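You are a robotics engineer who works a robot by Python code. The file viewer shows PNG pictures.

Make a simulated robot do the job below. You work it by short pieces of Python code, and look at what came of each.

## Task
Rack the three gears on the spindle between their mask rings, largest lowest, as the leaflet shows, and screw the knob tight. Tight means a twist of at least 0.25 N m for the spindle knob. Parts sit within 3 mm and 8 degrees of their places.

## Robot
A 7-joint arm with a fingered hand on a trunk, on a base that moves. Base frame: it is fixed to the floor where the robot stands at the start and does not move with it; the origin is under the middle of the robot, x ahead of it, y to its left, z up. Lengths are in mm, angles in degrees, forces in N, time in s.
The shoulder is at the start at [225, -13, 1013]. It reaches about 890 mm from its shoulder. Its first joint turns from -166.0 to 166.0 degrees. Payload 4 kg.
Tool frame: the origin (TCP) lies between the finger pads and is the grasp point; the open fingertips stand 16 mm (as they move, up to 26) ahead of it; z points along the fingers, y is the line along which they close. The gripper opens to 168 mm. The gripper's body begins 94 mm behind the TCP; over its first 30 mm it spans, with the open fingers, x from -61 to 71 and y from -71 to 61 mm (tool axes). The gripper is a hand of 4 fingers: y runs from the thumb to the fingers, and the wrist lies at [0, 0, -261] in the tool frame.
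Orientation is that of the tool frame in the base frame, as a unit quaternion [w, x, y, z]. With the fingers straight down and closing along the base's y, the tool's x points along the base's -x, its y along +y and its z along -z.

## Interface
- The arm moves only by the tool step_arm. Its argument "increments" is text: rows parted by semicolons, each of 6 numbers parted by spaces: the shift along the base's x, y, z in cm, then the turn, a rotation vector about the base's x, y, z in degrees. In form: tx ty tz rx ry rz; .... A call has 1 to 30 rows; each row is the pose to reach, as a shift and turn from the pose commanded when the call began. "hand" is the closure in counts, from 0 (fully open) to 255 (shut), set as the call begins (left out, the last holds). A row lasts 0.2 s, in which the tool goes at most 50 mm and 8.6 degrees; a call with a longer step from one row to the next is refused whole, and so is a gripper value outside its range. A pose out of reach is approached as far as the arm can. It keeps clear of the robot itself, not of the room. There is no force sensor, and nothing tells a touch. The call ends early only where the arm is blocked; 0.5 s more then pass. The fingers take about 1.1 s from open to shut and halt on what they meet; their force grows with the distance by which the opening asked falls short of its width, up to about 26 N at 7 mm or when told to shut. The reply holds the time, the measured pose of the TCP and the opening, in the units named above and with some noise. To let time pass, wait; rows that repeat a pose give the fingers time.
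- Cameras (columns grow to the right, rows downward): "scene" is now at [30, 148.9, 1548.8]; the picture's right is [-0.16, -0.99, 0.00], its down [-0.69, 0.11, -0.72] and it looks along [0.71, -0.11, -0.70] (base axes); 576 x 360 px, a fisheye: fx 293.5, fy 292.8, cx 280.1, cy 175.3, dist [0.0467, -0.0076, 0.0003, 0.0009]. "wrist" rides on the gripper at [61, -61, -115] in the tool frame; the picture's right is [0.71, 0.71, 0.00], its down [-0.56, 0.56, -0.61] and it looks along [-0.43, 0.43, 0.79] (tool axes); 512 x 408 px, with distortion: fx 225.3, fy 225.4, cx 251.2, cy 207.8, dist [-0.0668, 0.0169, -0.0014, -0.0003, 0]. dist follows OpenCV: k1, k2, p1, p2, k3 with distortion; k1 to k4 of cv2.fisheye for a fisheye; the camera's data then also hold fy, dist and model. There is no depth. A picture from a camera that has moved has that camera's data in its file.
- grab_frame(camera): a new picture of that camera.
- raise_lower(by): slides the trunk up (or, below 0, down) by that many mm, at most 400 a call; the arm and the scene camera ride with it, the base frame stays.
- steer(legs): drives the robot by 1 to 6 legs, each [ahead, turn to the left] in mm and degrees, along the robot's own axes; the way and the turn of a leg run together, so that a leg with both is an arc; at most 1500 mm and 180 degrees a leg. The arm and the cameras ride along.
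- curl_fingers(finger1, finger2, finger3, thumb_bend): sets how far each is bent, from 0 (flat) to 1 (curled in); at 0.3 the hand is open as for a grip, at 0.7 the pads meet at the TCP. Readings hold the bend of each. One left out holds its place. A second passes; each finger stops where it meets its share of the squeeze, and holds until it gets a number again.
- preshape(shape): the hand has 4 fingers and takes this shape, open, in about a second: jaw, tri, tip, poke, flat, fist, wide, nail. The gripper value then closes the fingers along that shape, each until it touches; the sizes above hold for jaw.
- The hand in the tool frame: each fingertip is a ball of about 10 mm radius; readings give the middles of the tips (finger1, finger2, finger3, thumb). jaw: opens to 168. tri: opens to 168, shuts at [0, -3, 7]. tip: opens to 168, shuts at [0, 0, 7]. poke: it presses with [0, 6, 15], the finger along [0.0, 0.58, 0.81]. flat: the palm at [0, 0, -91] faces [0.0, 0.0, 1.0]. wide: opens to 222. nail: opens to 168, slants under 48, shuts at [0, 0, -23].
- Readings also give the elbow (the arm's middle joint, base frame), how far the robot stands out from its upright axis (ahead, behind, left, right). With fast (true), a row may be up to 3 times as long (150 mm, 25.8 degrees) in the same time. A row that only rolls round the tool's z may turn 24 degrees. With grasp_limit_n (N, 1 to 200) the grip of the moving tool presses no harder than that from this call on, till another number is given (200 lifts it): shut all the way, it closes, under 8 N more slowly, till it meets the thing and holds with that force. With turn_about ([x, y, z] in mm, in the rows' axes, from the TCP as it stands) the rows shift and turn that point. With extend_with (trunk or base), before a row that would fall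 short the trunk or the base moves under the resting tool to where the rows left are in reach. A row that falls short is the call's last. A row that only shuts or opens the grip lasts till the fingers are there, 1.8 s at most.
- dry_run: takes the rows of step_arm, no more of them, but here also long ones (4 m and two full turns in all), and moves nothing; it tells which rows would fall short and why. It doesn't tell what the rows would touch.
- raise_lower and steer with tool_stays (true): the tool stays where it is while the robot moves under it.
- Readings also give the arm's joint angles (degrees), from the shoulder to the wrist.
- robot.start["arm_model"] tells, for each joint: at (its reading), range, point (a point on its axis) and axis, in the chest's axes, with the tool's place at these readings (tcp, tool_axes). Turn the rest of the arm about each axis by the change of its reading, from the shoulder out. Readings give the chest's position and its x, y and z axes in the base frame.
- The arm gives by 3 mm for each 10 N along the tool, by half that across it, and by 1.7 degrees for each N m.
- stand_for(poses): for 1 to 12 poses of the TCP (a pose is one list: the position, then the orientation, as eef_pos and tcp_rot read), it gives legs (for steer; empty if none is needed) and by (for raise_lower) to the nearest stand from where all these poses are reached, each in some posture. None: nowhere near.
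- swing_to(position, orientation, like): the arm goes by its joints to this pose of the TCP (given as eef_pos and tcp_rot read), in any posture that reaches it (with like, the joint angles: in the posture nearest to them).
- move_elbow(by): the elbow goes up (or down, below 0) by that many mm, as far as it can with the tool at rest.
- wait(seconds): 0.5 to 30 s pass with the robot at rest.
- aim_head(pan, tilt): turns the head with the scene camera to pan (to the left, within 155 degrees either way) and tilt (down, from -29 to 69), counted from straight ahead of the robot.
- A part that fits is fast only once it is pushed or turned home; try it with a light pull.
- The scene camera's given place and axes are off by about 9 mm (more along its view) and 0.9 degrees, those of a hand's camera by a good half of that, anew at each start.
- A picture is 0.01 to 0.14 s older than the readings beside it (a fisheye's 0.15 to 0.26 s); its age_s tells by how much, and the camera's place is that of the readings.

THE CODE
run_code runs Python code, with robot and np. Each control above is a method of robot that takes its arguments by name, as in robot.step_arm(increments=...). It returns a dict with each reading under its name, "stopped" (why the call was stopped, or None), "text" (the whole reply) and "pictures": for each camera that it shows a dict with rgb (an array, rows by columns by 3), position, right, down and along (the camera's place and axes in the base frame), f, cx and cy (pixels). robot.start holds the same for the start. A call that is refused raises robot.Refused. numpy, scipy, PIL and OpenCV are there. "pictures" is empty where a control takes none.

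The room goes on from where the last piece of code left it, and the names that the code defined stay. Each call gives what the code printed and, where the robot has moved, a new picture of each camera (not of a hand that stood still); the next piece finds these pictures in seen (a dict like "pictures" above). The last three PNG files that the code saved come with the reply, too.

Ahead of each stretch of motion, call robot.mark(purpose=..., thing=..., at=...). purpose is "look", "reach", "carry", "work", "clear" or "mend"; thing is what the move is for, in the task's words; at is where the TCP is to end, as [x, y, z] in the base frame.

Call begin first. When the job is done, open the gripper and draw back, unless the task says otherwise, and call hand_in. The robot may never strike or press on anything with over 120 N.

Request:
begin()

```text
The code runs in /workdir/runs/start0.
time: 0.0
eef_pos: [339.2, 188.3, 1242.0]
tcp_rot: [0.001, 0.0, 1.0, 0.0]
width: 168.0
shape: jaw
bend: [0.3, 0.3, 0.3, 0.3]
fingertips: [[93.2, -0.4, 6.6], [0.5, 92.8, 6.8], [-92.7, 0.5, 6.8], [0.3, -92.3, 6.9]]
joint angles: [4.5, -65.2, -12.0, 78.8, 0.0, 113.2, -29.3]
elbow: [215.1, -27.8, 1357.8]
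trunk travel left (down, up): [-577.0, 13.0]
robot x, y, heading: [-6.2, -0.9, 0.2]
stands out: [443.0, 255.0, 293.0, 267.0]
chest position: [0.0, 0.9, 1092.9]
chest axes: [[1.0, 0.0, 0.0], [0.0, 1.0, -0.0001], [0.0, 0.0001, 1.0]]
head pan, tilt: [-9.0, 44.2]
at 0 s; pictures: scene, wrist
```

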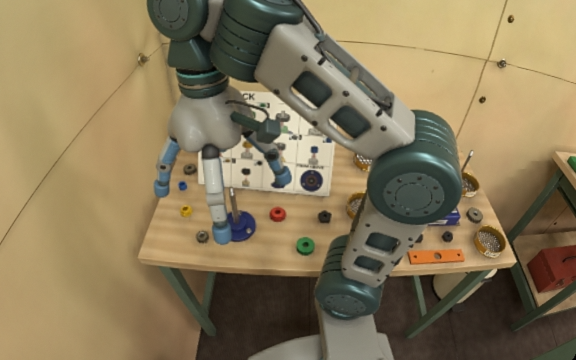

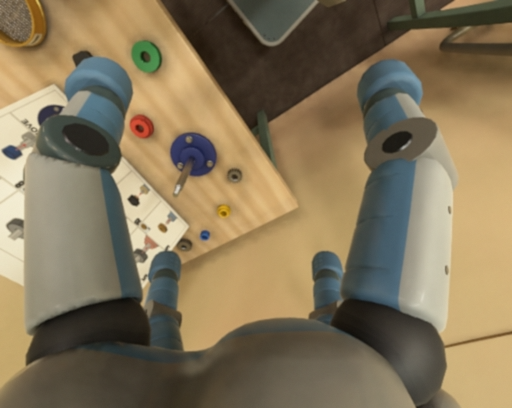

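```python
import cv2, os
from PIL import Image
print(robot.start.keys())
for k,v in robot.start.items():
    if k not in('pictures','text'): print(k, v)
for c,p in robot.start['pictures'].items():
    print(c,{k:(v if k!='rgb' else v.shape) for k,v in p.items()})
def save(img,name,scale=1,box=None):
    if box is not None: img=img[box[1]:box[3],box[0]:box[2]]
    im=cv2.resize(img,None,fx=scale,fy=scale,interpolation=cv2.INTER_CUBIC)
    Image.fromarray(im).save(name)
P0=robot.start['pictures']
save(P0['scene']['rgb'],'s.png',4,(120,70,400,300))
save(P0['scene']['rgb'],'s2.png',4,(320,110,576,300))
save(P0['wrist']['rgb'],'w.png',4,(0,0,310,300))
```

```text
dict_keys(['stopped', 'text', 'time', 'eef_pos', 'tcp_rot', 'width', 'shape', 'bend', 'fingertips', 'joint angles', 'elbow', 'trunk travel left (down, up)', 'robot x, y, heading', 'stands out', 'chest position', 'chest axes', 'head pan, tilt', 'pictures', 'arm_model'])
stopped None
time 0.0
eef_pos [339.2, 188.3, 1242.0]
tcp_rot [0.001, 0.0, 1.0, 0.0]
width 168.0
shape jaw
bend [0.3, 0.3, 0.3, 0.3]
fingertips [[93.2, -0.4, 6.6], [0.5, 92.8, 6.8], [-92.7, 0.5, 6.8], [0.3, -92.3, 6.9]]
joint angles [4.5, -65.2, -12.0, 78.8, 0.0, 113.2, -29.3]
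elbow [215.1, -27.8, 1357.8]
trunk travel left (down, up) [-577.0, 13.0]
robot x, y, heading [-6.2, -0.9, 0.2]
stands out [443.0, 255.0, 293.0, 267.0]
chest position [0.0, 0.9, 1092.9]
chest axes [[1.0, 0.0, 0.0], [0.0, 1.0, -0.0001], [0.0, 0.0001, 1.0]]
head pan, tilt [-9.0, 44.2]
arm_model {'at': [4.48, -65.17, -11.95, 78.78, -0.01, 113.18, -29.3], 'range': [[-164.0, 164.0], [-135.0, 135.0], [-84.0, 118.0], [2.0, 147.0], [-84.0, 84.0], [-115.0, 115.0], [-172.0, 172.0]], 'point': [[60.0, -0.1, -159.7], [225.5, -13.0, -79.7], [225.5, -13.0, 0.1], [216.1, -29.8, 264.1], [304.4, 127.4, 380.4], [338.0, 187.5, 409.9], [338.0, 187.5, 339.9]], 'axis': [[0.0, 0.0001, -1.0], [0.0, 0.0001, -1.0], [-0.872, 0.4895, 0.0], [-0.872, 0.4895, 0.0], [0.1926, 0.3433, -0.9193], [-0.8721, 0.4893, -0.0001], [0.0001, 0.0, -1.0]], 'slides': [False, False, False, False, False, False, False], 'tcp': [338.1, 187.5, 149.1], 'tool_axes': [[-1.0, -0.0001, -0.0001], [-0.0001, 1.0, 0.0], [0.0001, 0.0, -1.0]]}
scene {'position': array([  30. ,  148.9, 1548.8]), 'right': array([-1.563e-01, -9.877e-01,  1.000e-04]), 'down': array([-0.6887,  0.1089, -0.7168]), 'along': array([ 0.708 , -0.1121, -0.6973]), 'f': 293.5, 'cx': 280.1, 'cy': 175.3, 'fy': 292.8, 'dist': array([ 0.0467, -0.0076,  0.0003,  0.0009]), 'model': 'fisheye', 'age_s': 0.165, 'rgb': (360, 576, 3)}
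wrist {'position': array([ 276.2,  126.9, 1357.2]), 'right': array([-7.082e-01,  7.060e-01,  7.000e-04]), 'down': array([0.5578, 0.559 , 0.6136]), 'along': array([ 0.4328,  0.4349, -0.7896]), 'f': 225.3, 'cx': 251.2, 'cy': 207.8, 'fy': 225.4, 'dist': array([-0.0668,  0.0169, -0.0014, -0.0003,  0.    ]), 'model': 'radial', 'age_s': 0.045, 'rgb': (408, 512, 3)}
at 0 s; pictures: s.png, s2.png, w.png
```

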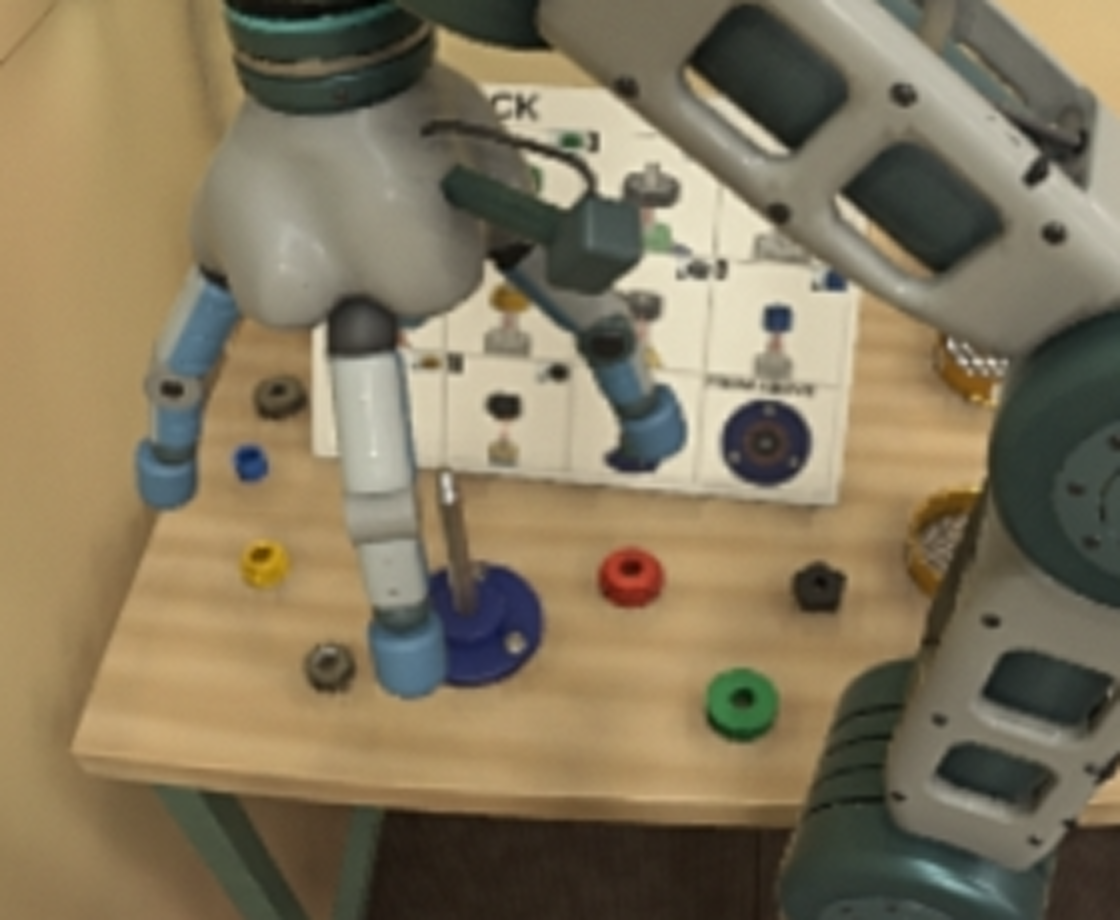

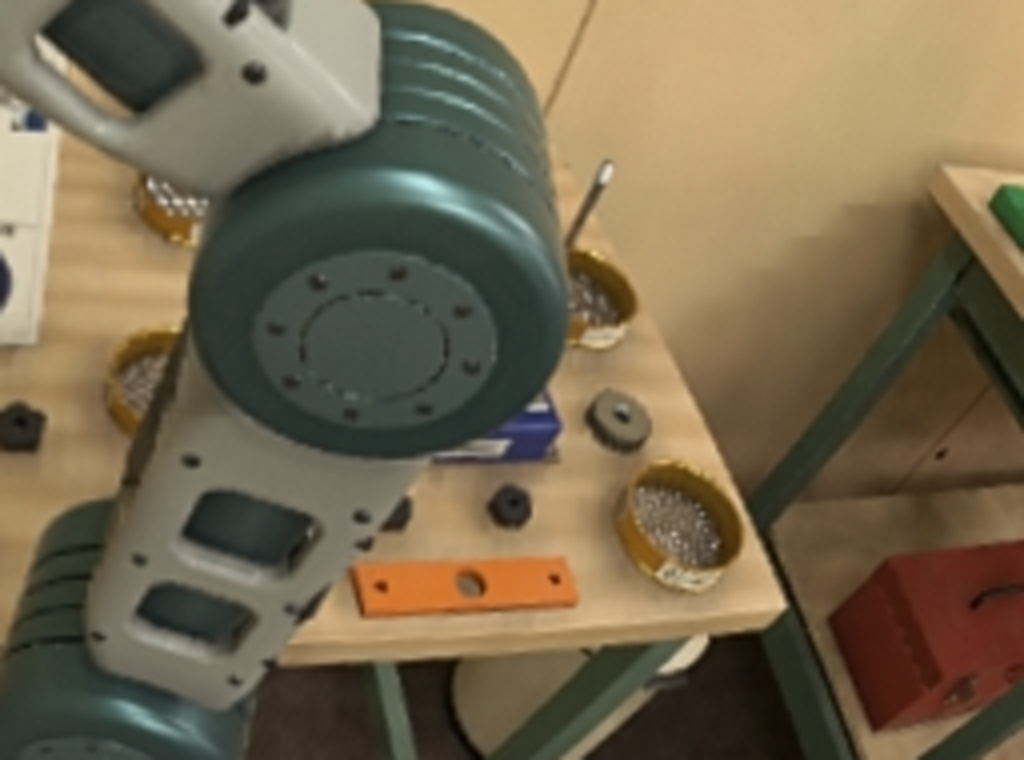

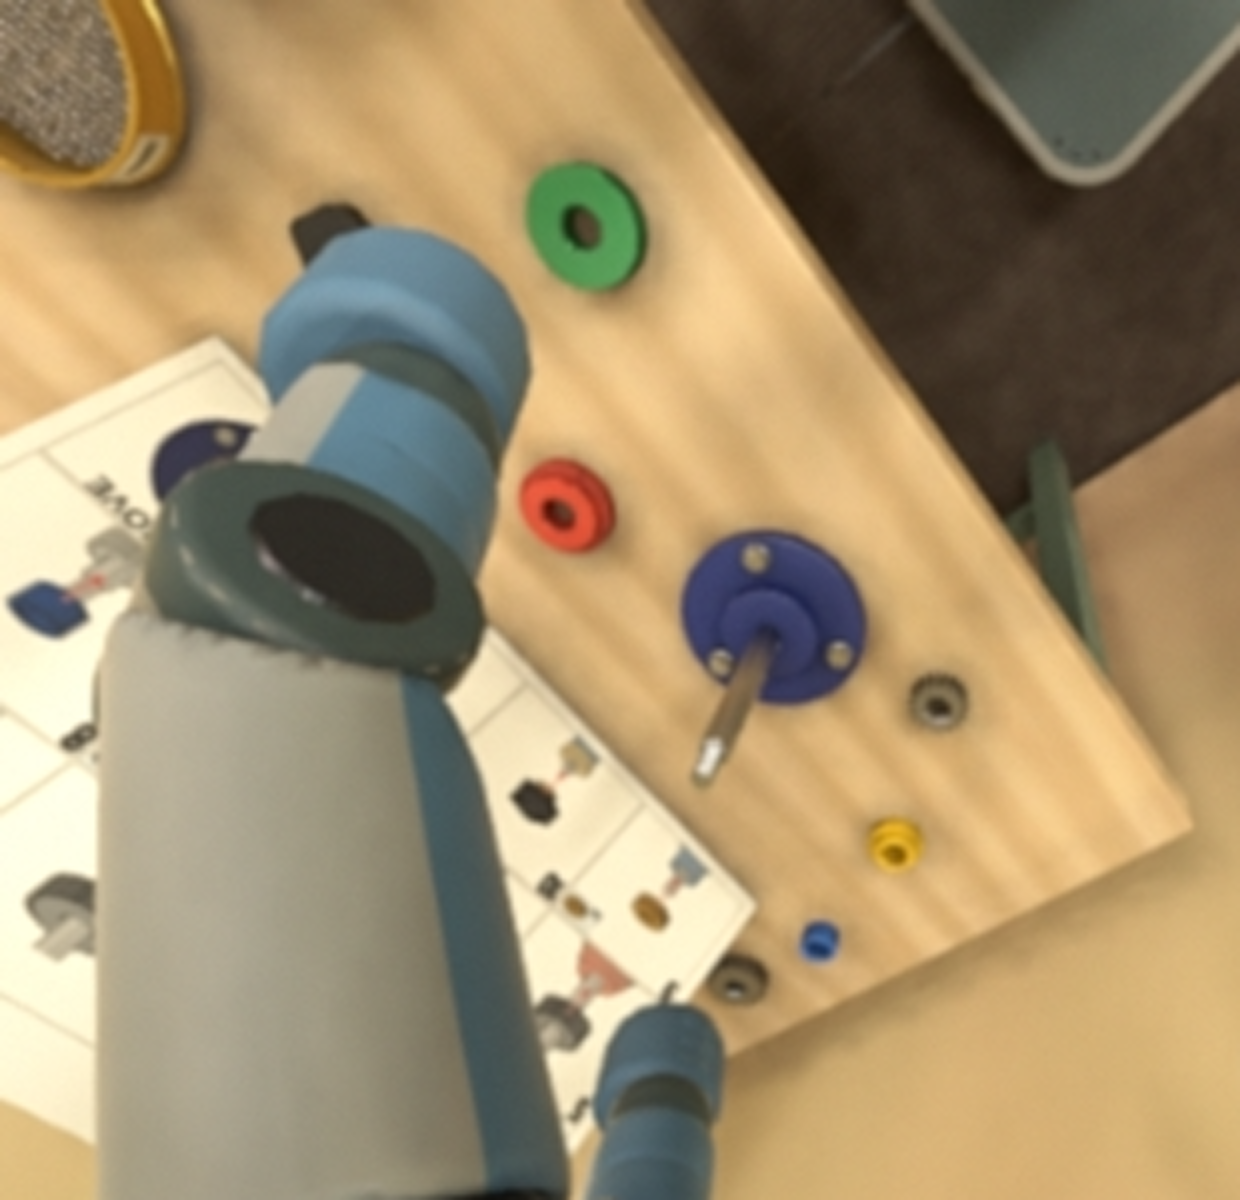

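```python
from scipy.spatial.transform import Rotation as Rot
from scipy.optimize import least_squares
def camR(p):
    R=np.array([p['right'],p['down'],p['along']],float)
    U,S,V=np.linalg.svd(R); return U@V
def camK(p): return np.array([[p['f'],0,p['cx']],[0,p['fy'],p['cy']],[0,0,1.]])
def ray(p,uv):
    uv=np.array(uv,float).reshape(-1,1,2)
    if p['model']=='fisheye': n=cv2.fisheye.undistortPoints(uv,camK(p),np.array(p['dist'],float))
    else: n=cv2.undistortPointsIter(uv,camK(p),np.array(p['dist'],float),None,None,(3,100,1e-9))
    n=n.reshape(-1,2); d=np.c_[n,np.ones(len(n))]@camR(p)
    d/=np.linalg.norm(d,axis=1)[:,None]
    return d[0] if len(d)==1 else d
def proj(p,X):
    X=np.array(X,float).reshape(-1,3); c=(X-p['position'])@camR(p).T
    x=c[:,0]/c[:,2]; y=c[:,1]/c[:,2]; k=p['dist']
    if p['model']=='fisheye':
        r=np.hypot(c[:,0],c[:,1]); th=np.arctan2(r,c[:,2]); td=th*(1+k[0]*th**2+k[1]*th**4+k[2]*th**6+k[3]*th**8)
        x=c[:,0]/np.maximum(r,1e-9)*td; y=c[:,1]/np.maximum(r,1e-9)*td
    else:
        r2=x*x+y*y; s=1+k[0]*r2+k[1]*r2**2+k[4]*r2**3
        x,y=x*s+2*k[2]*x*y+k[3]*(r2+2*x*x), y*s+k[2]*(r2+2*y*y)+2*k[3]*x*y
    o=np.c_[p['f']*x+p['cx'],p['fy']*y+p['cy']]
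    return o[0] if len(o)==1 else o
def onz(p,uv,z):
    d=ray(p,uv); 
    if d.ndim==1: return p['position']+d*(z-p['position'][2])/d[2]
    return p['position']+d*((z-p['position'][2])/d[:,2])[:,None]
def tri(obs):
    A=np.zeros((3,3));b=np.zeros(3)
    for p,uv in obs:
        d=ray(p,uv);M=np.eye(3)-np.outer(d,d);A+=M;b+=M@p['position']
    X=np.linalg.solve(A,b)
    return X,[np.round(proj(p,X)-uv,1) for p,uv in obs]
np.set_printoptions(precision=1,suppress=True,linewidth=150)
def c2(u,v,box,s): return np.array([box[0]+(u+.5)/s-.5,box[1]+(v+.5)/s-.5])
S=P0['scene'];W=P0['wrist']
pts={'green':((742,698),(582,227)),'red':((631,568),(560,512)),'gs':((329,661),(939,705)),'yellow':((263,555),(896,851)),'blue':((250,459),(820,945)),'gm':((279,392),(737,985)),'tip':((446,474),(703,778)),'corner':((72,750),(1192,826)),'leafBL':((314,455),(757,905)),'leafBR':((836,504),(217,337)),'screw':((515,643),(756,557))}
for k,(a,b) in pts.items():
    print(k,*tri([(S,c2(*a,(120,70),4)),(W,c2(*b,(0,0),4))]))
```

```text
green [417.4  20.8 914.7] [array([ 1. , -0.5]), array([1.7, 1. ])]
red [533.1  74.5 914.7] [array([ 0.8, -0.2]), array([1.2, 0.7])]
gs [486.5 284.8 907.4] [array([0.9, 0.5]), array([0.3, 1.1])]
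yellow [584.  336.  909.6] [array([0.5, 0.5]), array([0. , 0.8])]
blue [692.2 356.4 902.4] [array([0.2, 0.4]), array([-0.1,  0.5])]
gm [770.7 338.7 900.9] [array([0.1, 0.2]), array([-0.1,  0.2])]
tip [ 524.4  190.  1036.3] [array([0.2, 0.1]), array([0.1, 0.3])]
corner [444.6 469.8 888.6] [array([0.6, 0.7]), array([0.1, 0.9])]
leafBL [709.6 309.2 882.8] [array([0.1, 0.2]), array([-0. ,  0.3])]
leafBR [573.5 -83.  909.7] [array([ 0.4, -0.5]), array([1.2, 0.1])]
screw [491.5 159.5 899.6] [array([1. , 0.1]), array([0.8, 1. ])]
at 0 s; pictures: none, as the robot has not moved
```

```python
def topmap(p,z,x0,x1,y0,y1,s=1.0,grid=100):
    xs=np.arange(x1,x0,-1/s); ys=np.arange(y1,y0,-1/s)
    Y,X=np.meshgrid(ys,xs)
    uv=proj(p,np.c_[X.ravel(),Y.ravel(),np.full(X.size,z)]).reshape(*X.shape,2).astype(np.float32)
    im=cv2.remap(p['rgb'],uv[...,0],uv[...,1],cv2.INTER_CUBIC).copy()
    if grid:
        for x in range(int(np.ceil(x0/grid))*grid,int(x1)+1,grid):
            r=int((x1-x)*s); cv2.line(im,(0,r),(12,r),(255,0,0),1); cv2.putText(im,str(x),(14,r+4),0,0.4,(255,0,0),1)
            for y in range(int(np.ceil(y0/grid))*grid,int(y1)+1,grid):
                cv2.drawMarker(im,(int((y1-y)*s),r),(255,0,0),cv2.MARKER_CROSS,6,1)
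        for y in range(int(np.ceil(y0/grid))*grid,int(y1)+1,grid):
            c=int((y1-y)*s); cv2.putText(im,str(y),(c-12,12),0,0.4,(255,0,0),1)
    return im
Image.fromarray(topmap(S,895,0,1100,-700,600,1.0)).save('a.png')
Image.fromarray(topmap(W,895,100,1000,-300,600,1.2)).save('b.png')
print(onz(S,(475,215),905),onz(S,(325,216),910),onz(S,(447,236),910))
print(onz(S,(138,257),892),onz(S,(516,262),892),onz(S,(300,270),892))
```

```text
[ 411.6 -530.   905. ] [499.7 -51.  910. ] [ 361.7 -380.8  910. ]
[445.1 469.3 892. ] [ 223.3 -588.9  892. ] [357.5  47.3 892. ]
at 0 s; pictures: a.png, b.png
```

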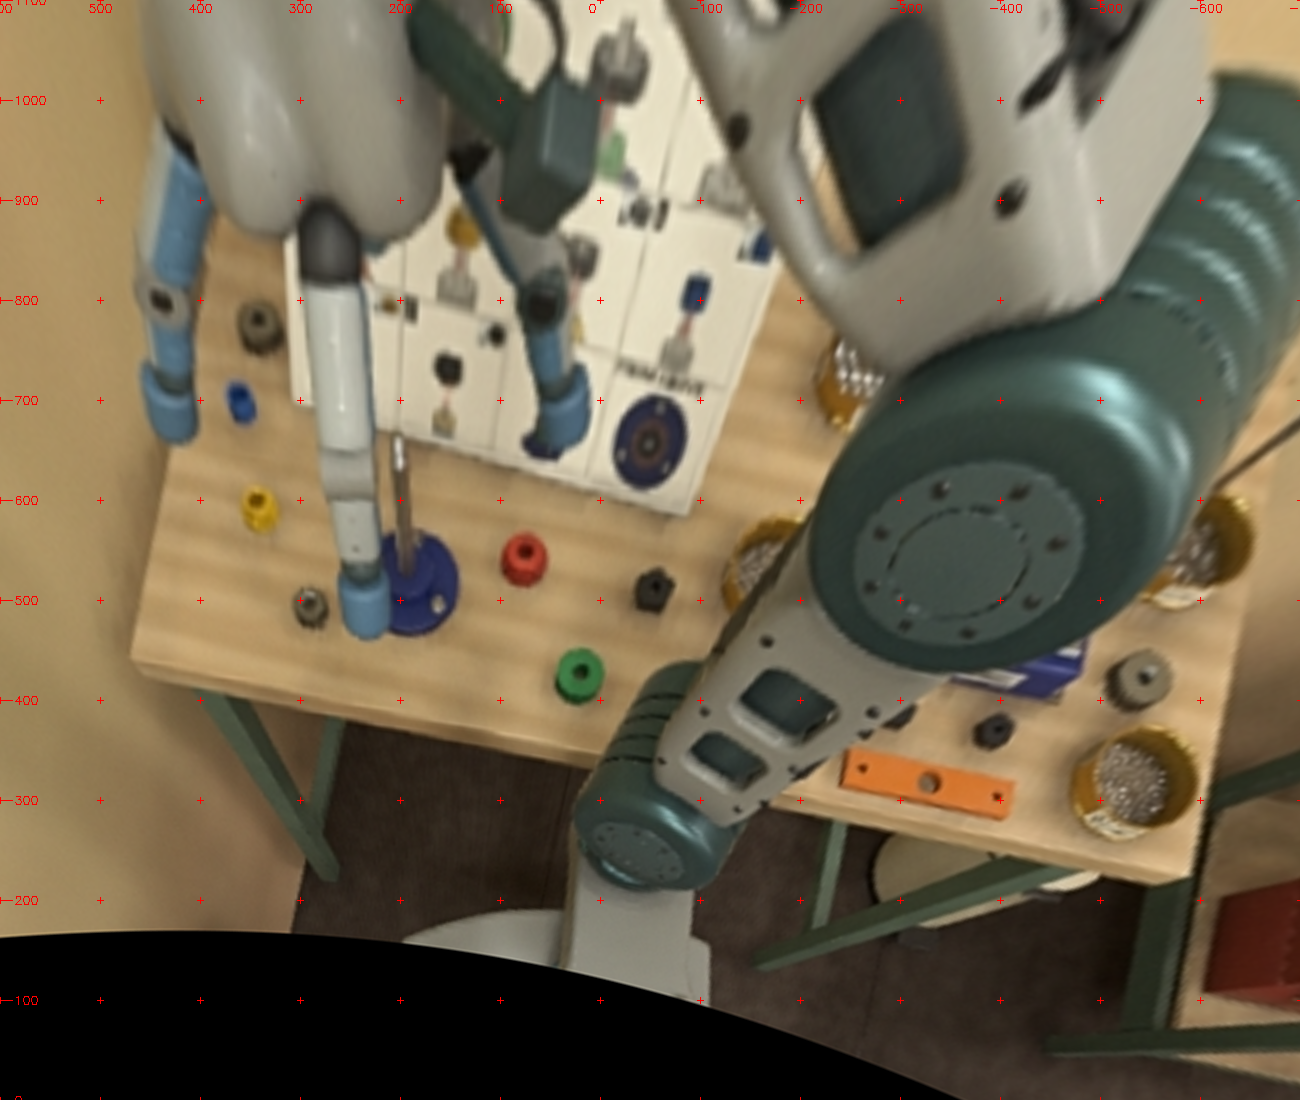

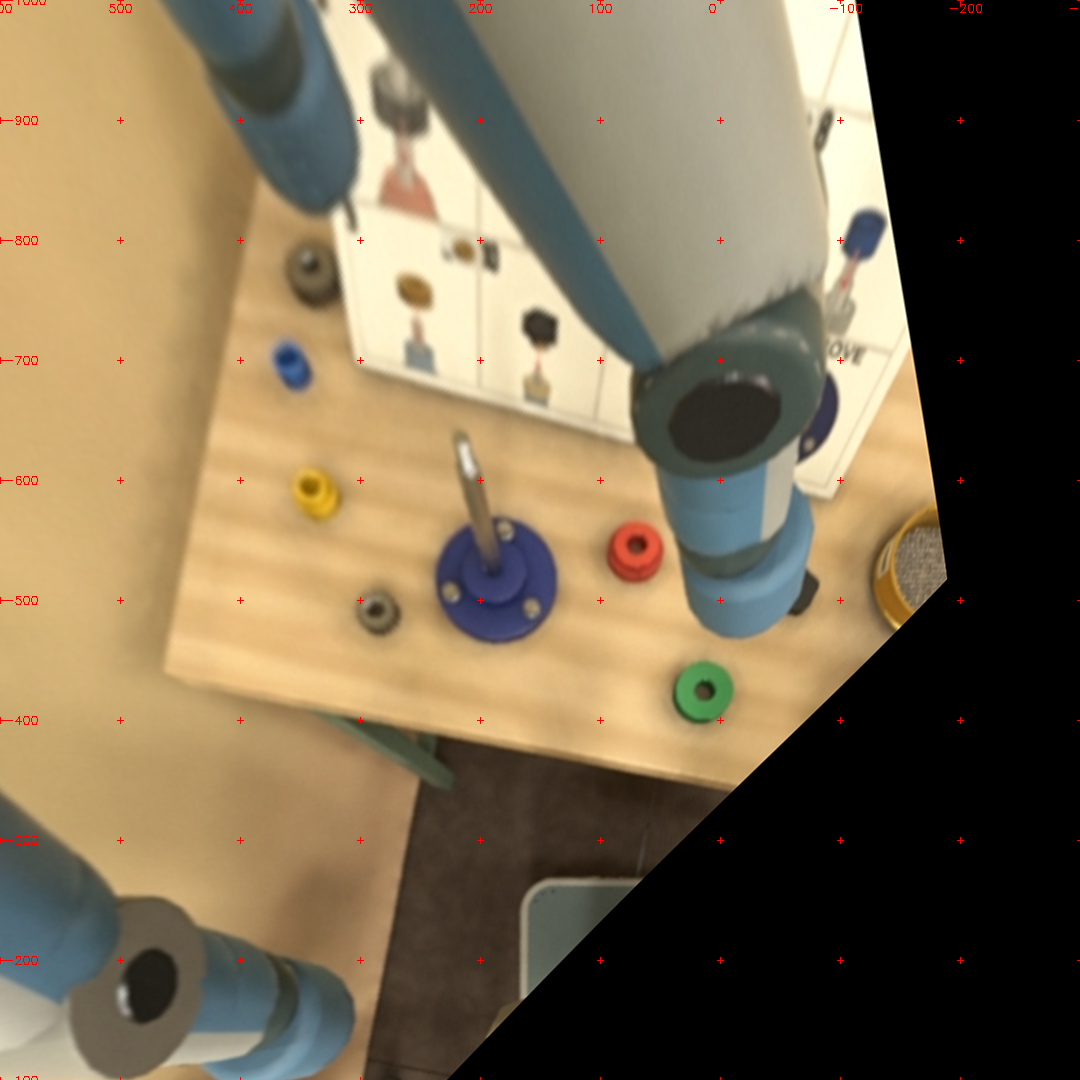

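```python
pts={'knobpic':((504,406),(535,802)),'bluepic':((778,318),(48,608)),'gearpic':((645,303),(60,900)),'screwpic':((794,462),(226,436))}
for k,(a,b) in pts.items():
    print(k,*tri([(S,c2(*a,(120,70),4)),(W,c2(*b,(0,0),4))]))
R0=np.diag([-1.,1,-1])
def Rz(a): return Rot.from_euler('z',a,degrees=True).as_matrix()
def ori(yaw,tilt=0,head=0):
    # tilt: fingers lean toward heading 'head'
    ax=np.array([np.sin(np.radians(head)),-np.cos(np.radians(head)),0])
    return Rot.from_rotvec(ax*np.radians(tilt)).as_matrix()@Rz(yaw)@R0
def q2R(q): return Rot.from_quat([q[1],q[2],q[3],q[0]]).as_matrix()
def R2q(R):
    q=Rot.from_matrix(R).as_quat(); return [float(q[3]),float(q[0]),float(q[1]),float(q[2])]
CMD={'p':np.array(robot.start['eef_pos']),'R':R0.copy()}
def rowstr(poses):
    out=[]
    for p,R in poses:
        d=(p-CMD['p'])/10; r=np.degrees(Rot.from_matrix(R@CMD['R'].T).as_rotvec())
        out.append(' '.join('%.3f'%v for v in (*d,*r)))
    return '; '.join(out)
print(ori(-60,25,-15)[:,2])
r=robot.dry_run(increments=rowstr([(np.array([480,90,1130.]),ori(-60,25,-15)),(np.array([420,20,980.]),ori(-60)),(np.array([420,20,905.]),ori(-60)),(np.array([420,20,1070.]),ori(-60)),(np.array([520,188,1070.]),ori(-60)),(np.array([520,188,950.]),ori(-60))]))
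print(r['text'])
L=[[x,y,z]+R2q(ori(-60)) for x,y,z in [(420,20,905),(533,75,905),(486,285,905),(584,336,905),(692,356,905),(770,339,905),(412,-530,905),(520,188,1080),(500,-51,905)]]
print(robot.stand_for(poses=L)['text'])
```

```text
knobpic [712.6 150.3 910.6] [array([0.4, 0.2]), array([0.2, 0.6])]
bluepic [ 639.4  -43.3 1037.3] [array([ 0. , -0.4]), array([ 0.7, -0.4])]
gearpic [ 296.5  113.8 1340.6] [array([-6.8, -3. ]), array([-73. , -98.8])]
screwpic [596.5 -54.2 935.7] [array([ 0.4, -0.5]), array([ 1.3, -0. ])]
[ 0.4 -0.1 -0.9]
would fall short: row 3 (row 3: joint 2, 5 at its end (1 is at the shoulder); short by 25.0 mm and 0.0 degrees; another posture of the arm reaches the last pose; with extend_with the robot looks for a place from which the rows are in reach)
fingertips at the last pose, as now bent (base frame): [[472.0, 268.0, 943.0], [599.0, 234.0, 943.0], [565.0, 107.0, 943.0], [438.0, 141.0, 943.0]]
legs: [[0.0, 26.6], [167.7, 0.0], [0.0, -41.6]]
by: -100.0
at 0 s; pictures: scene, wrist
```

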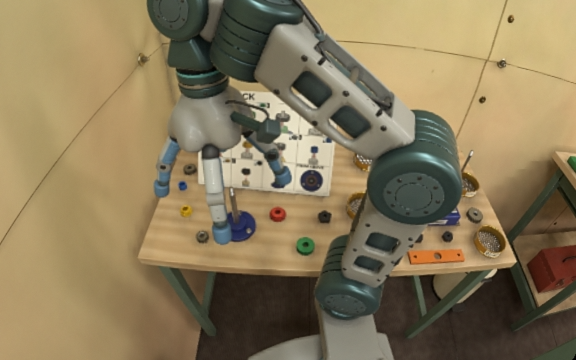

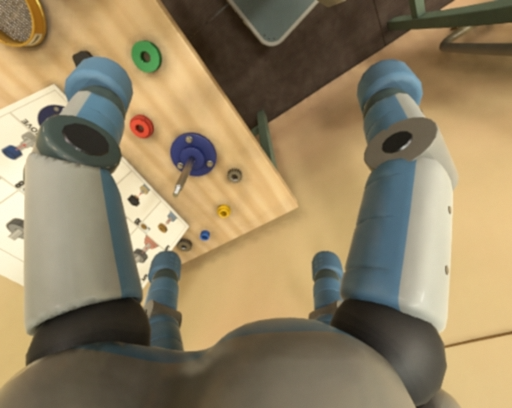

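```python
AM=robot.start['arm_model']
def fk(j,chest=np.array([0,0.9,1092.9]),CA=np.eye(3)):
    T=np.eye(4);pts=[]
    for i in range(7):
        a=np.array(AM['axis'][i]);a=a/np.linalg.norm(a);p=np.array(AM['point'][i])
        pts.append(T[:3,:3]@p+T[:3,3])
        R=Rot.from_rotvec(a*np.radians(j[i]-AM['at'][i])).as_matrix();M=np.eye(4);M[:3,:3]=R;M[:3,3]=p-R@p;T=T@M
    tcp=T[:3,:3]@np.array(AM['tcp'])+T[:3,3];Rt=T[:3,:3]@np.array(AM['tool_axes']).T
    return chest+CA.T@tcp,CA.T@Rt,[chest+CA.T@q for q in pts]
def dr(poses,**k):
    r=robot.dry_run(increments=rowstr([(np.array(p,float),R) for p,R in poses]),**k);return r['text'].split('fingertips')[0].strip()
for yaw in (-150,-110,-60,-20,0,30,70):
    print(yaw,dr([((520,90,1170),ori(-62,15,-17)),((420,20,1000),ori(yaw)),((420,20,905),ori(yaw))]))
for p in [(533,75,905),(486,285,905),(584,336,905),(692,356,905),(770,339,905),(412,-530,905),(500,-51,905),(450,20,905)]:
    print(p,dr([((520,188,1100),ori(-60)),((p[0],p[1],1050),ori(-60)),(p,ori(-60))]))
```

```text
-150 would fall short: row 3 (row 3: joint 2, 5 at its end (1 is at the shoulder); short by 23.0 mm and 0.0 degrees; another posture of the arm reaches the last pose; with extend_with the robot looks for a place from which the rows are in reach)
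-110 would fall short: row 3 (row 3: joint 2, 5 at its end (1 is at the shoulder); short by 12.0 mm and 0.0 degrees; another posture of the arm reaches the last pose; with extend_with the robot looks for a place from which the rows are in reach)
-60 would fall short: row 3 (row 3: joint 2, 5 at its end (1 is at the shoulder); short by 12.0 mm and 0.0 degrees; another posture of the arm reaches the last pose; with extend_with the robot looks for a place from which the rows are in reach)
-20 would fall short: row 3 (row 3: joint 2, 5 at its end (1 is at the shoulder); short by 12.0 mm and 0.0 degrees; another posture of the arm reaches the last pose; with extend_with the robot looks for a place from which the rows are in reach)
0 would fall short: row 3 (row 3: joint 2, 5 at its end (1 is at the shoulder); short by 13.0 mm and 0.0 degrees; another posture of the arm reaches the last pose; with extend_with the robot looks for a place from which the rows are in reach)
30 would fall short: row 3 (row 3: joint 2, 5 at its end (1 is at the shoulder); short by 23.0 mm and 0.0 degrees; another posture of the arm reaches the last pose; with extend_with the robot looks for a place from which the rows are in reach)
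70 would fall short: row 3 (row 3: joint 2, 5 at its end (1 is at the shoulder); short by 24.0 mm and 0.0 degrees; another posture of the arm reaches the last pose; with extend_with the robot looks for a place from which the rows are in reach)
(533, 75, 905) every row is in reach
(486, 285, 905) every row is in reach
(584, 336, 905) every row is in reach
(692, 356, 905) would fall short: row 2, 3 (row 2: the arm can't take that pose from this posture; short by 56.0 mm and 0.0 degrees; no clear posture reaches the last pose from here; it does with the base 100.0 mm ahead and 0.0 to the left; it does with the tool turned by [14.0, -4.0, 0.0] degrees about the base axes; with extend_with the robot looks for a place from which the rows are in reach)
(770, 339, 905) would fall short: row 2, 3 (row 2: the arm can't take that pose from this posture; short by 121.0 mm and 0.0 degrees; no clear posture reaches the last pose from here; it does with the base 100.0 mm ahead and 0.0 to the left; it does with the tool turned by [15.0, -26.0, 0.0] degrees about the base axes; with extend_with the robot looks for a place from which the rows are in reach)
(412, -530, 905) every row is in reach
(500, -51, 905) every row is in reach
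(450, 20, 905) every row is in reach
at 0 s; pictures: scene, wrist
```

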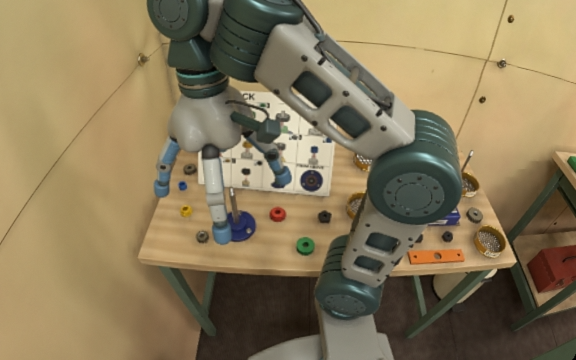

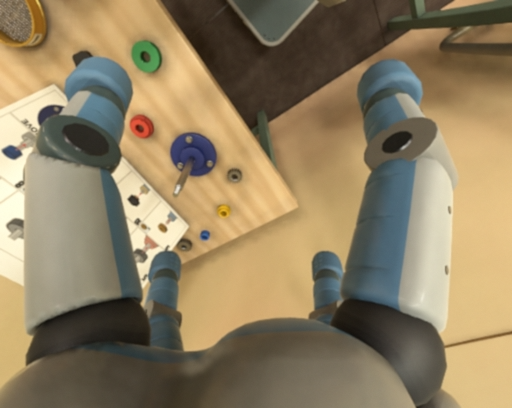

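```python
from scipy.spatial.transform import Slerp
LOG=[]   # all readings
PICS=[]  # (tag, camera, picture, reading)
def path(wps,v=40,w=7.5,blend=30,vend=None,acc=14):
    """wps: list of (p,R). rows from the commanded pose, corners rounded, eased speed (v mm per row)"""
    P=[CMD['p']]+[np.array(p,float) for p,R in wps]; Rs=[CMD['R']]+[R for p,R in wps]
    pts=[];rv=[]
    for i in range(len(P)-1):
        ang=np.degrees(Rot.from_matrix(Rs[i+1]@Rs[i].T).magnitude())
        L=max(np.linalg.norm(P[i+1]-P[i]),ang*v/w,1e-3);n=max(int(L*2),2)
        t=np.arange(n)/n; sl=Slerp([0,1],Rot.from_matrix([Rs[i],Rs[i+1]]))
        pts.append(P[i]+t[:,None]*(P[i+1]-P[i])); rv.append(sl(t).as_quat())
    pts=np.vstack(pts+[P[-1][None]]); q=np.vstack(rv+[Rot.from_matrix(Rs[-1]).as_quat()[None]])
    for i in range(1,len(q)):
        if q[i]@q[i-1]<0:q[i]*=-1
    X=np.c_[pts,q];N=len(X)
    if len(wps)>1 and blend>0:
        cs=np.vstack([np.zeros(7),np.cumsum(X,0)]);Y=X.copy()
        for i in range(N):
            h=min(int(blend*2),i,N-1-i);Y[i]=(cs[i+h+1]-cs[i-h])/(2*h+1)
        X=Y
    L=(N-1)/2
    # speed profile
    n=1
    while True:
        k=np.arange(1,n+1); sp=np.minimum(v,np.minimum(acc*k,(vend if vend else acc)*(n+1-k)))
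        if sp.sum()>=L:break
        n+=1
    s=np.cumsum(sp)/sp.sum()*(N-1)
    out=[]
    for si in s:
        i=min(int(si),N-2);f=si-i;x=X[i]*(1-f)+X[i+1]*f
        out.append((x[:3],Rot.from_quat(x[3:]).as_matrix()))
    return out
def keep(r,tag=''):
    LOG.append((tag,{k:v for k,v in r.items() if k!='pictures'}))
    for c,p in r.get('pictures',{}).items(): PICS.append((tag,c,p,LOG[-1][1]))
def rows(poses,tag='',**k):
    global last
    r=robot.step_arm(increments=rowstr(poses),**k); last=r; keep(r,tag)
    CMD['p']=np.array(poses[-1][0],float);CMD['R']=poses[-1][1]
    e=np.array(r['eef_pos'])-CMD['p']; ea=np.degrees(Rot.from_matrix(q2R(r['tcp_rot'])@CMD['R'].T).as_rotvec())
    print(tag,'t',r['time'],'n',len(poses),'pos',r['eef_pos'],'err',e,np.round(ea,2),'w',r['width'],'stopped',r['stopped'])
    print('   j',r['joint angles'],'tips',r['fingertips'],'chest',r['chest position'])
    if r['stopped'] or np.linalg.norm(e)>5: print(r['text'])
    return r
def go(wps,tag='',v=40,w=7.5,blend=30,vend=None,acc=14,**k):
    ps=path(wps,v,w,blend,vend,acc)
    assert len(ps)<=30,len(ps)
    return rows(ps,tag,**k)
def grab(cam,n=4,tag=''):
    ps=[];rs=[]
    for i in range(n):
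        r=robot.grab_frame(camera=cam); ps.append(r['pictures'][cam]); rs.append(r)
    p=dict(ps[-1]); p['rgb']=np.clip(np.mean([x['rgb'].astype(float) for x in ps],0)+.5,0,255).astype(np.uint8)
    for k in('position','right','down','along'): p[k]=np.mean([x[k] for x in ps],0)
    if 'eef_pos' in rs[0]:
        p['tcp']=np.mean([x['eef_pos'] for x in rs],0); p['Rt']=Rot.from_matrix([q2R(x['tcp_rot']) for x in rs]).mean().as_matrix()
        p['tips']=np.mean([x['fingertips'] for x in rs],0) if 'fingertips' in rs[0] else None
    p['cmd']=(CMD['p'].copy(),CMD['R'].copy())
    PICS.append((tag,cam,p,{k:v for k,v in rs[-1].items() if k!='pictures'}))
    return p
robot.mark(purpose='look',thing='leaflet',at=[520,80,1165])
r=go([((520,80,1165),ori(-62,15,-17))],'look1')
W1=grab('wrist',4,'look1');S1=grab('scene',4,'look1')
print(PICS[-1][3])
save(W1['rgb'],'w.png',3)
save(S1['rgb'],'s.png',3,(120,70,540,300))
```

```text
look1 t 2.9 n 11 pos [518.6, 79.0, 1166.4] err [-1.4 -1.   1.4] [ 0.  -0.3 -0. ] w 168.0 stopped None
   j [35.9, -59.6, 16.6, 60.8, -84.2, 99.8, 78.9] tips [[93.2, -0.4, 6.6], [0.5, 92.8, 6.8], [-92.7, 0.5, 6.8], [0.3, -92.3, 6.9]] chest [-0.2, 0.5, 1093.4]
{'stopped': None, 'text': 'taken', 'taken': ''}
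at 3 s; pictures: scene, wrist, w.png, s.png
```

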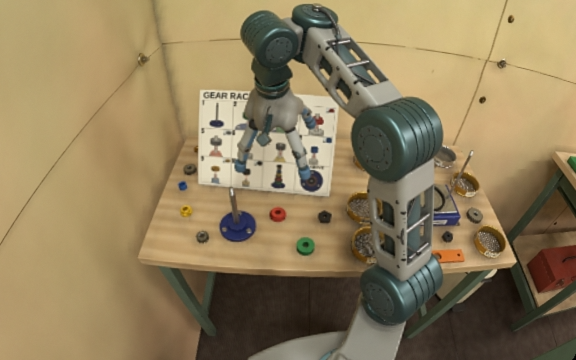

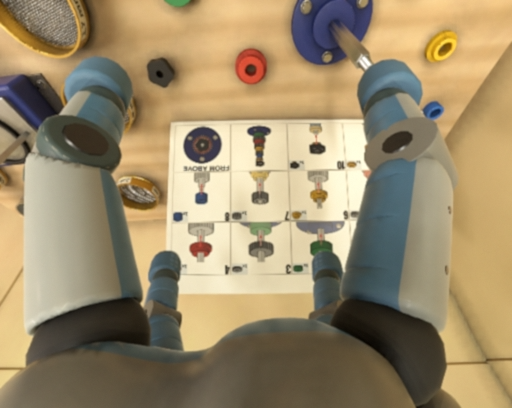

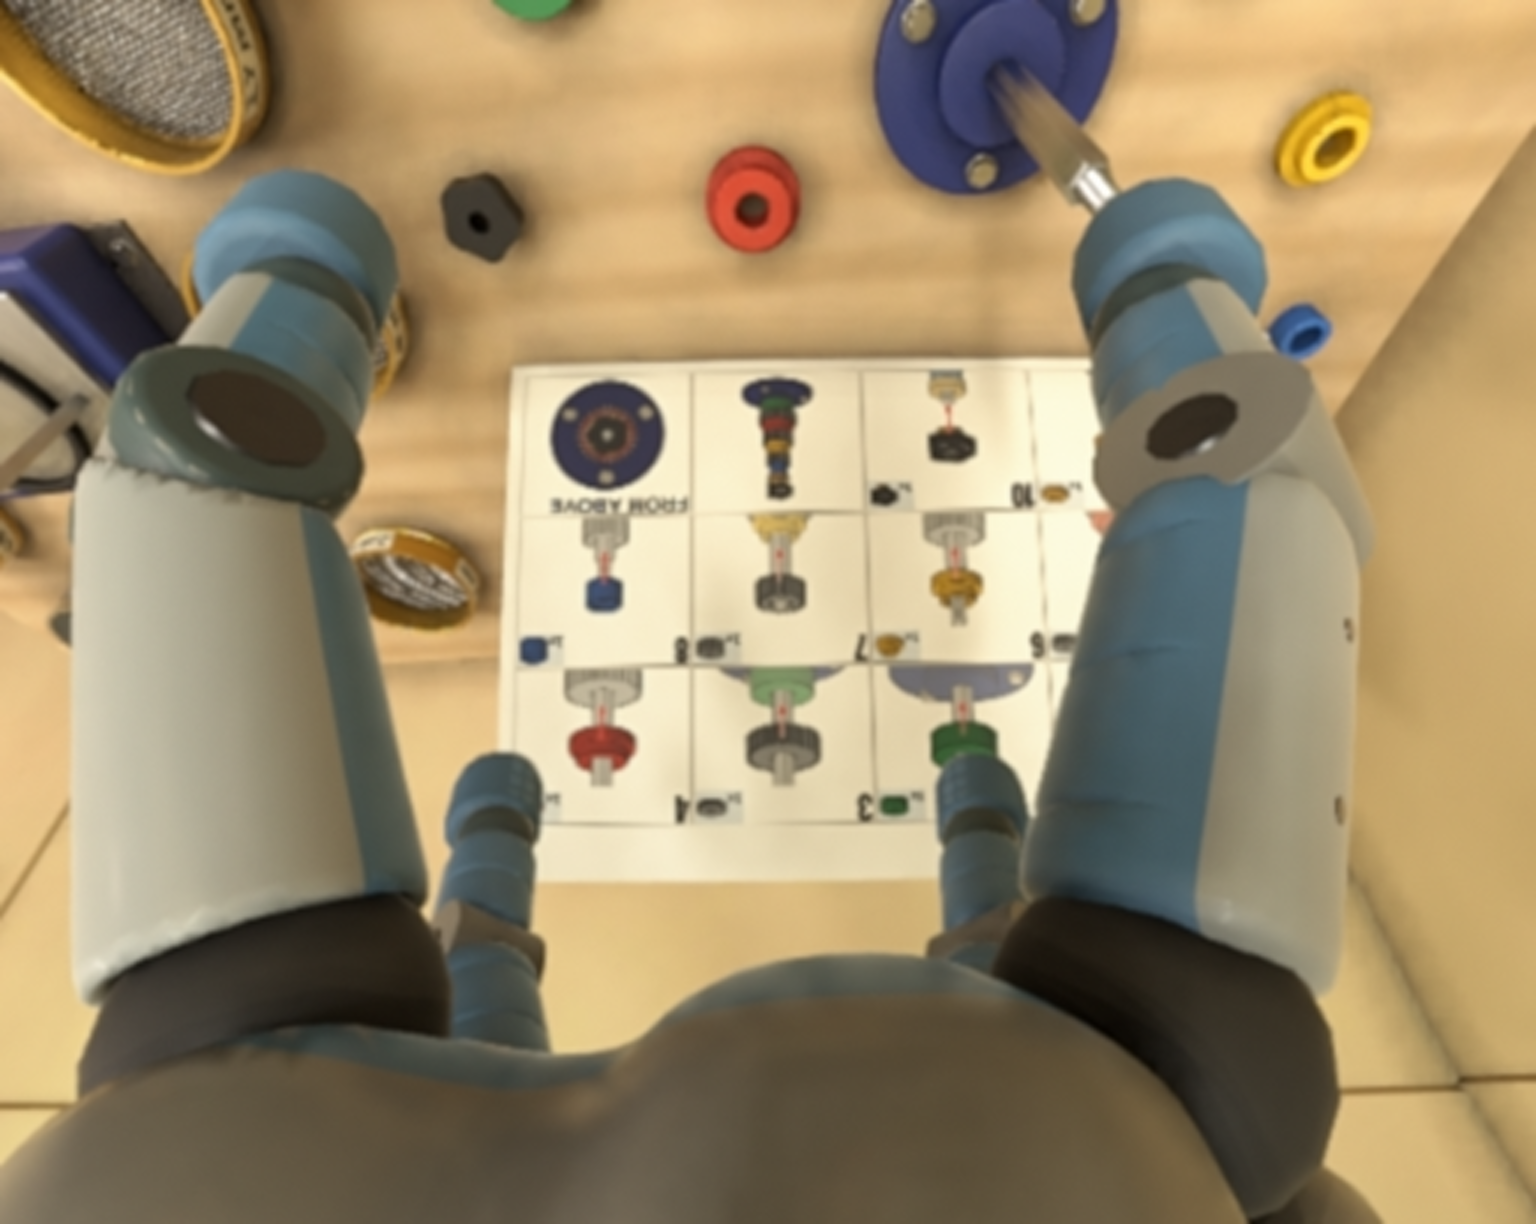

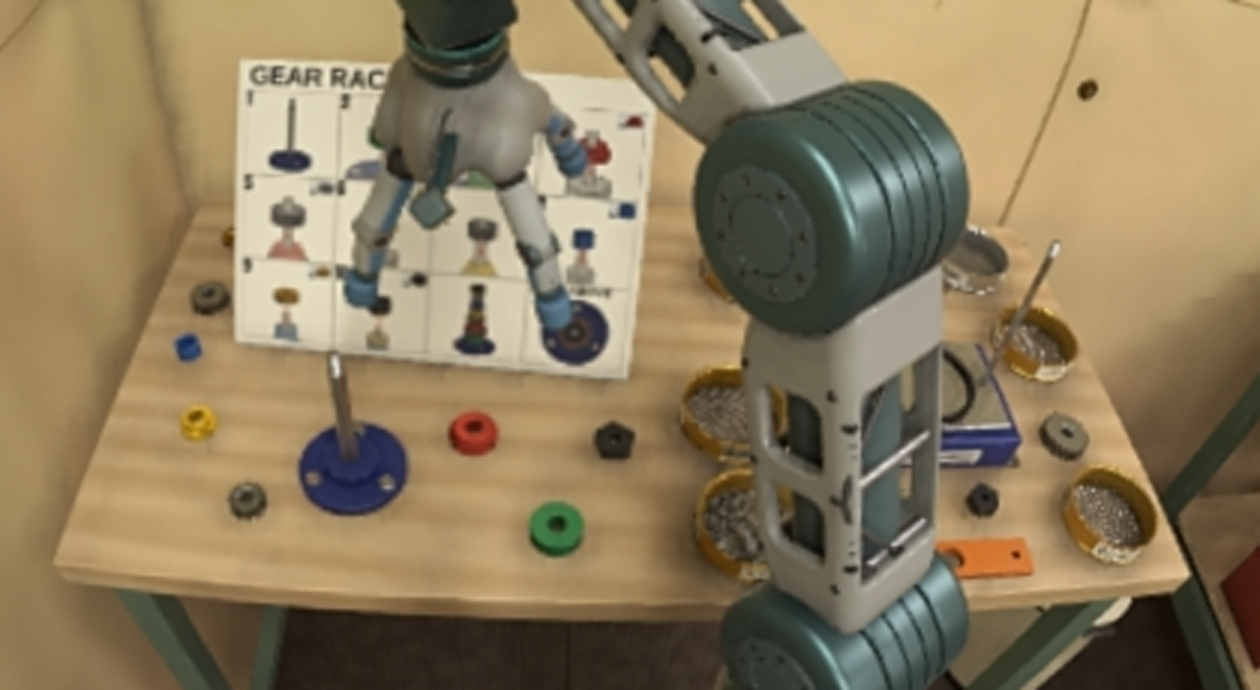

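```python
W1=grab('wrist',12,'look1');S1=grab('scene',12,'look1')
def sharp(im,s=1.0,a=1.0):
    f=im.astype(np.float32); return np.clip(f+a*(f-cv2.GaussianBlur(f,(0,0),s)),0,255).astype(np.uint8)
def big(img,box,s,sh=0.8): 
    im=sharp(img,1.0,sh) if sh else img
    return cv2.resize(im[box[1]:box[3],box[0]:box[2]],None,fx=s,fy=s,interpolation=cv2.INTER_LANCZOS4)
Image.fromarray(big(W1['rgb'],(160,112,380,300),7)[::-1,::-1]).save('a.png')
Image.fromarray(big(W1['rgb'],(220,0,470,130),6)).save('b.png')
Image.fromarray(big(S1['rgb'],(165,85,345,260),8)).save('c.png')
```

```text
at 3 s; pictures: a.png, b.png, c.png
```

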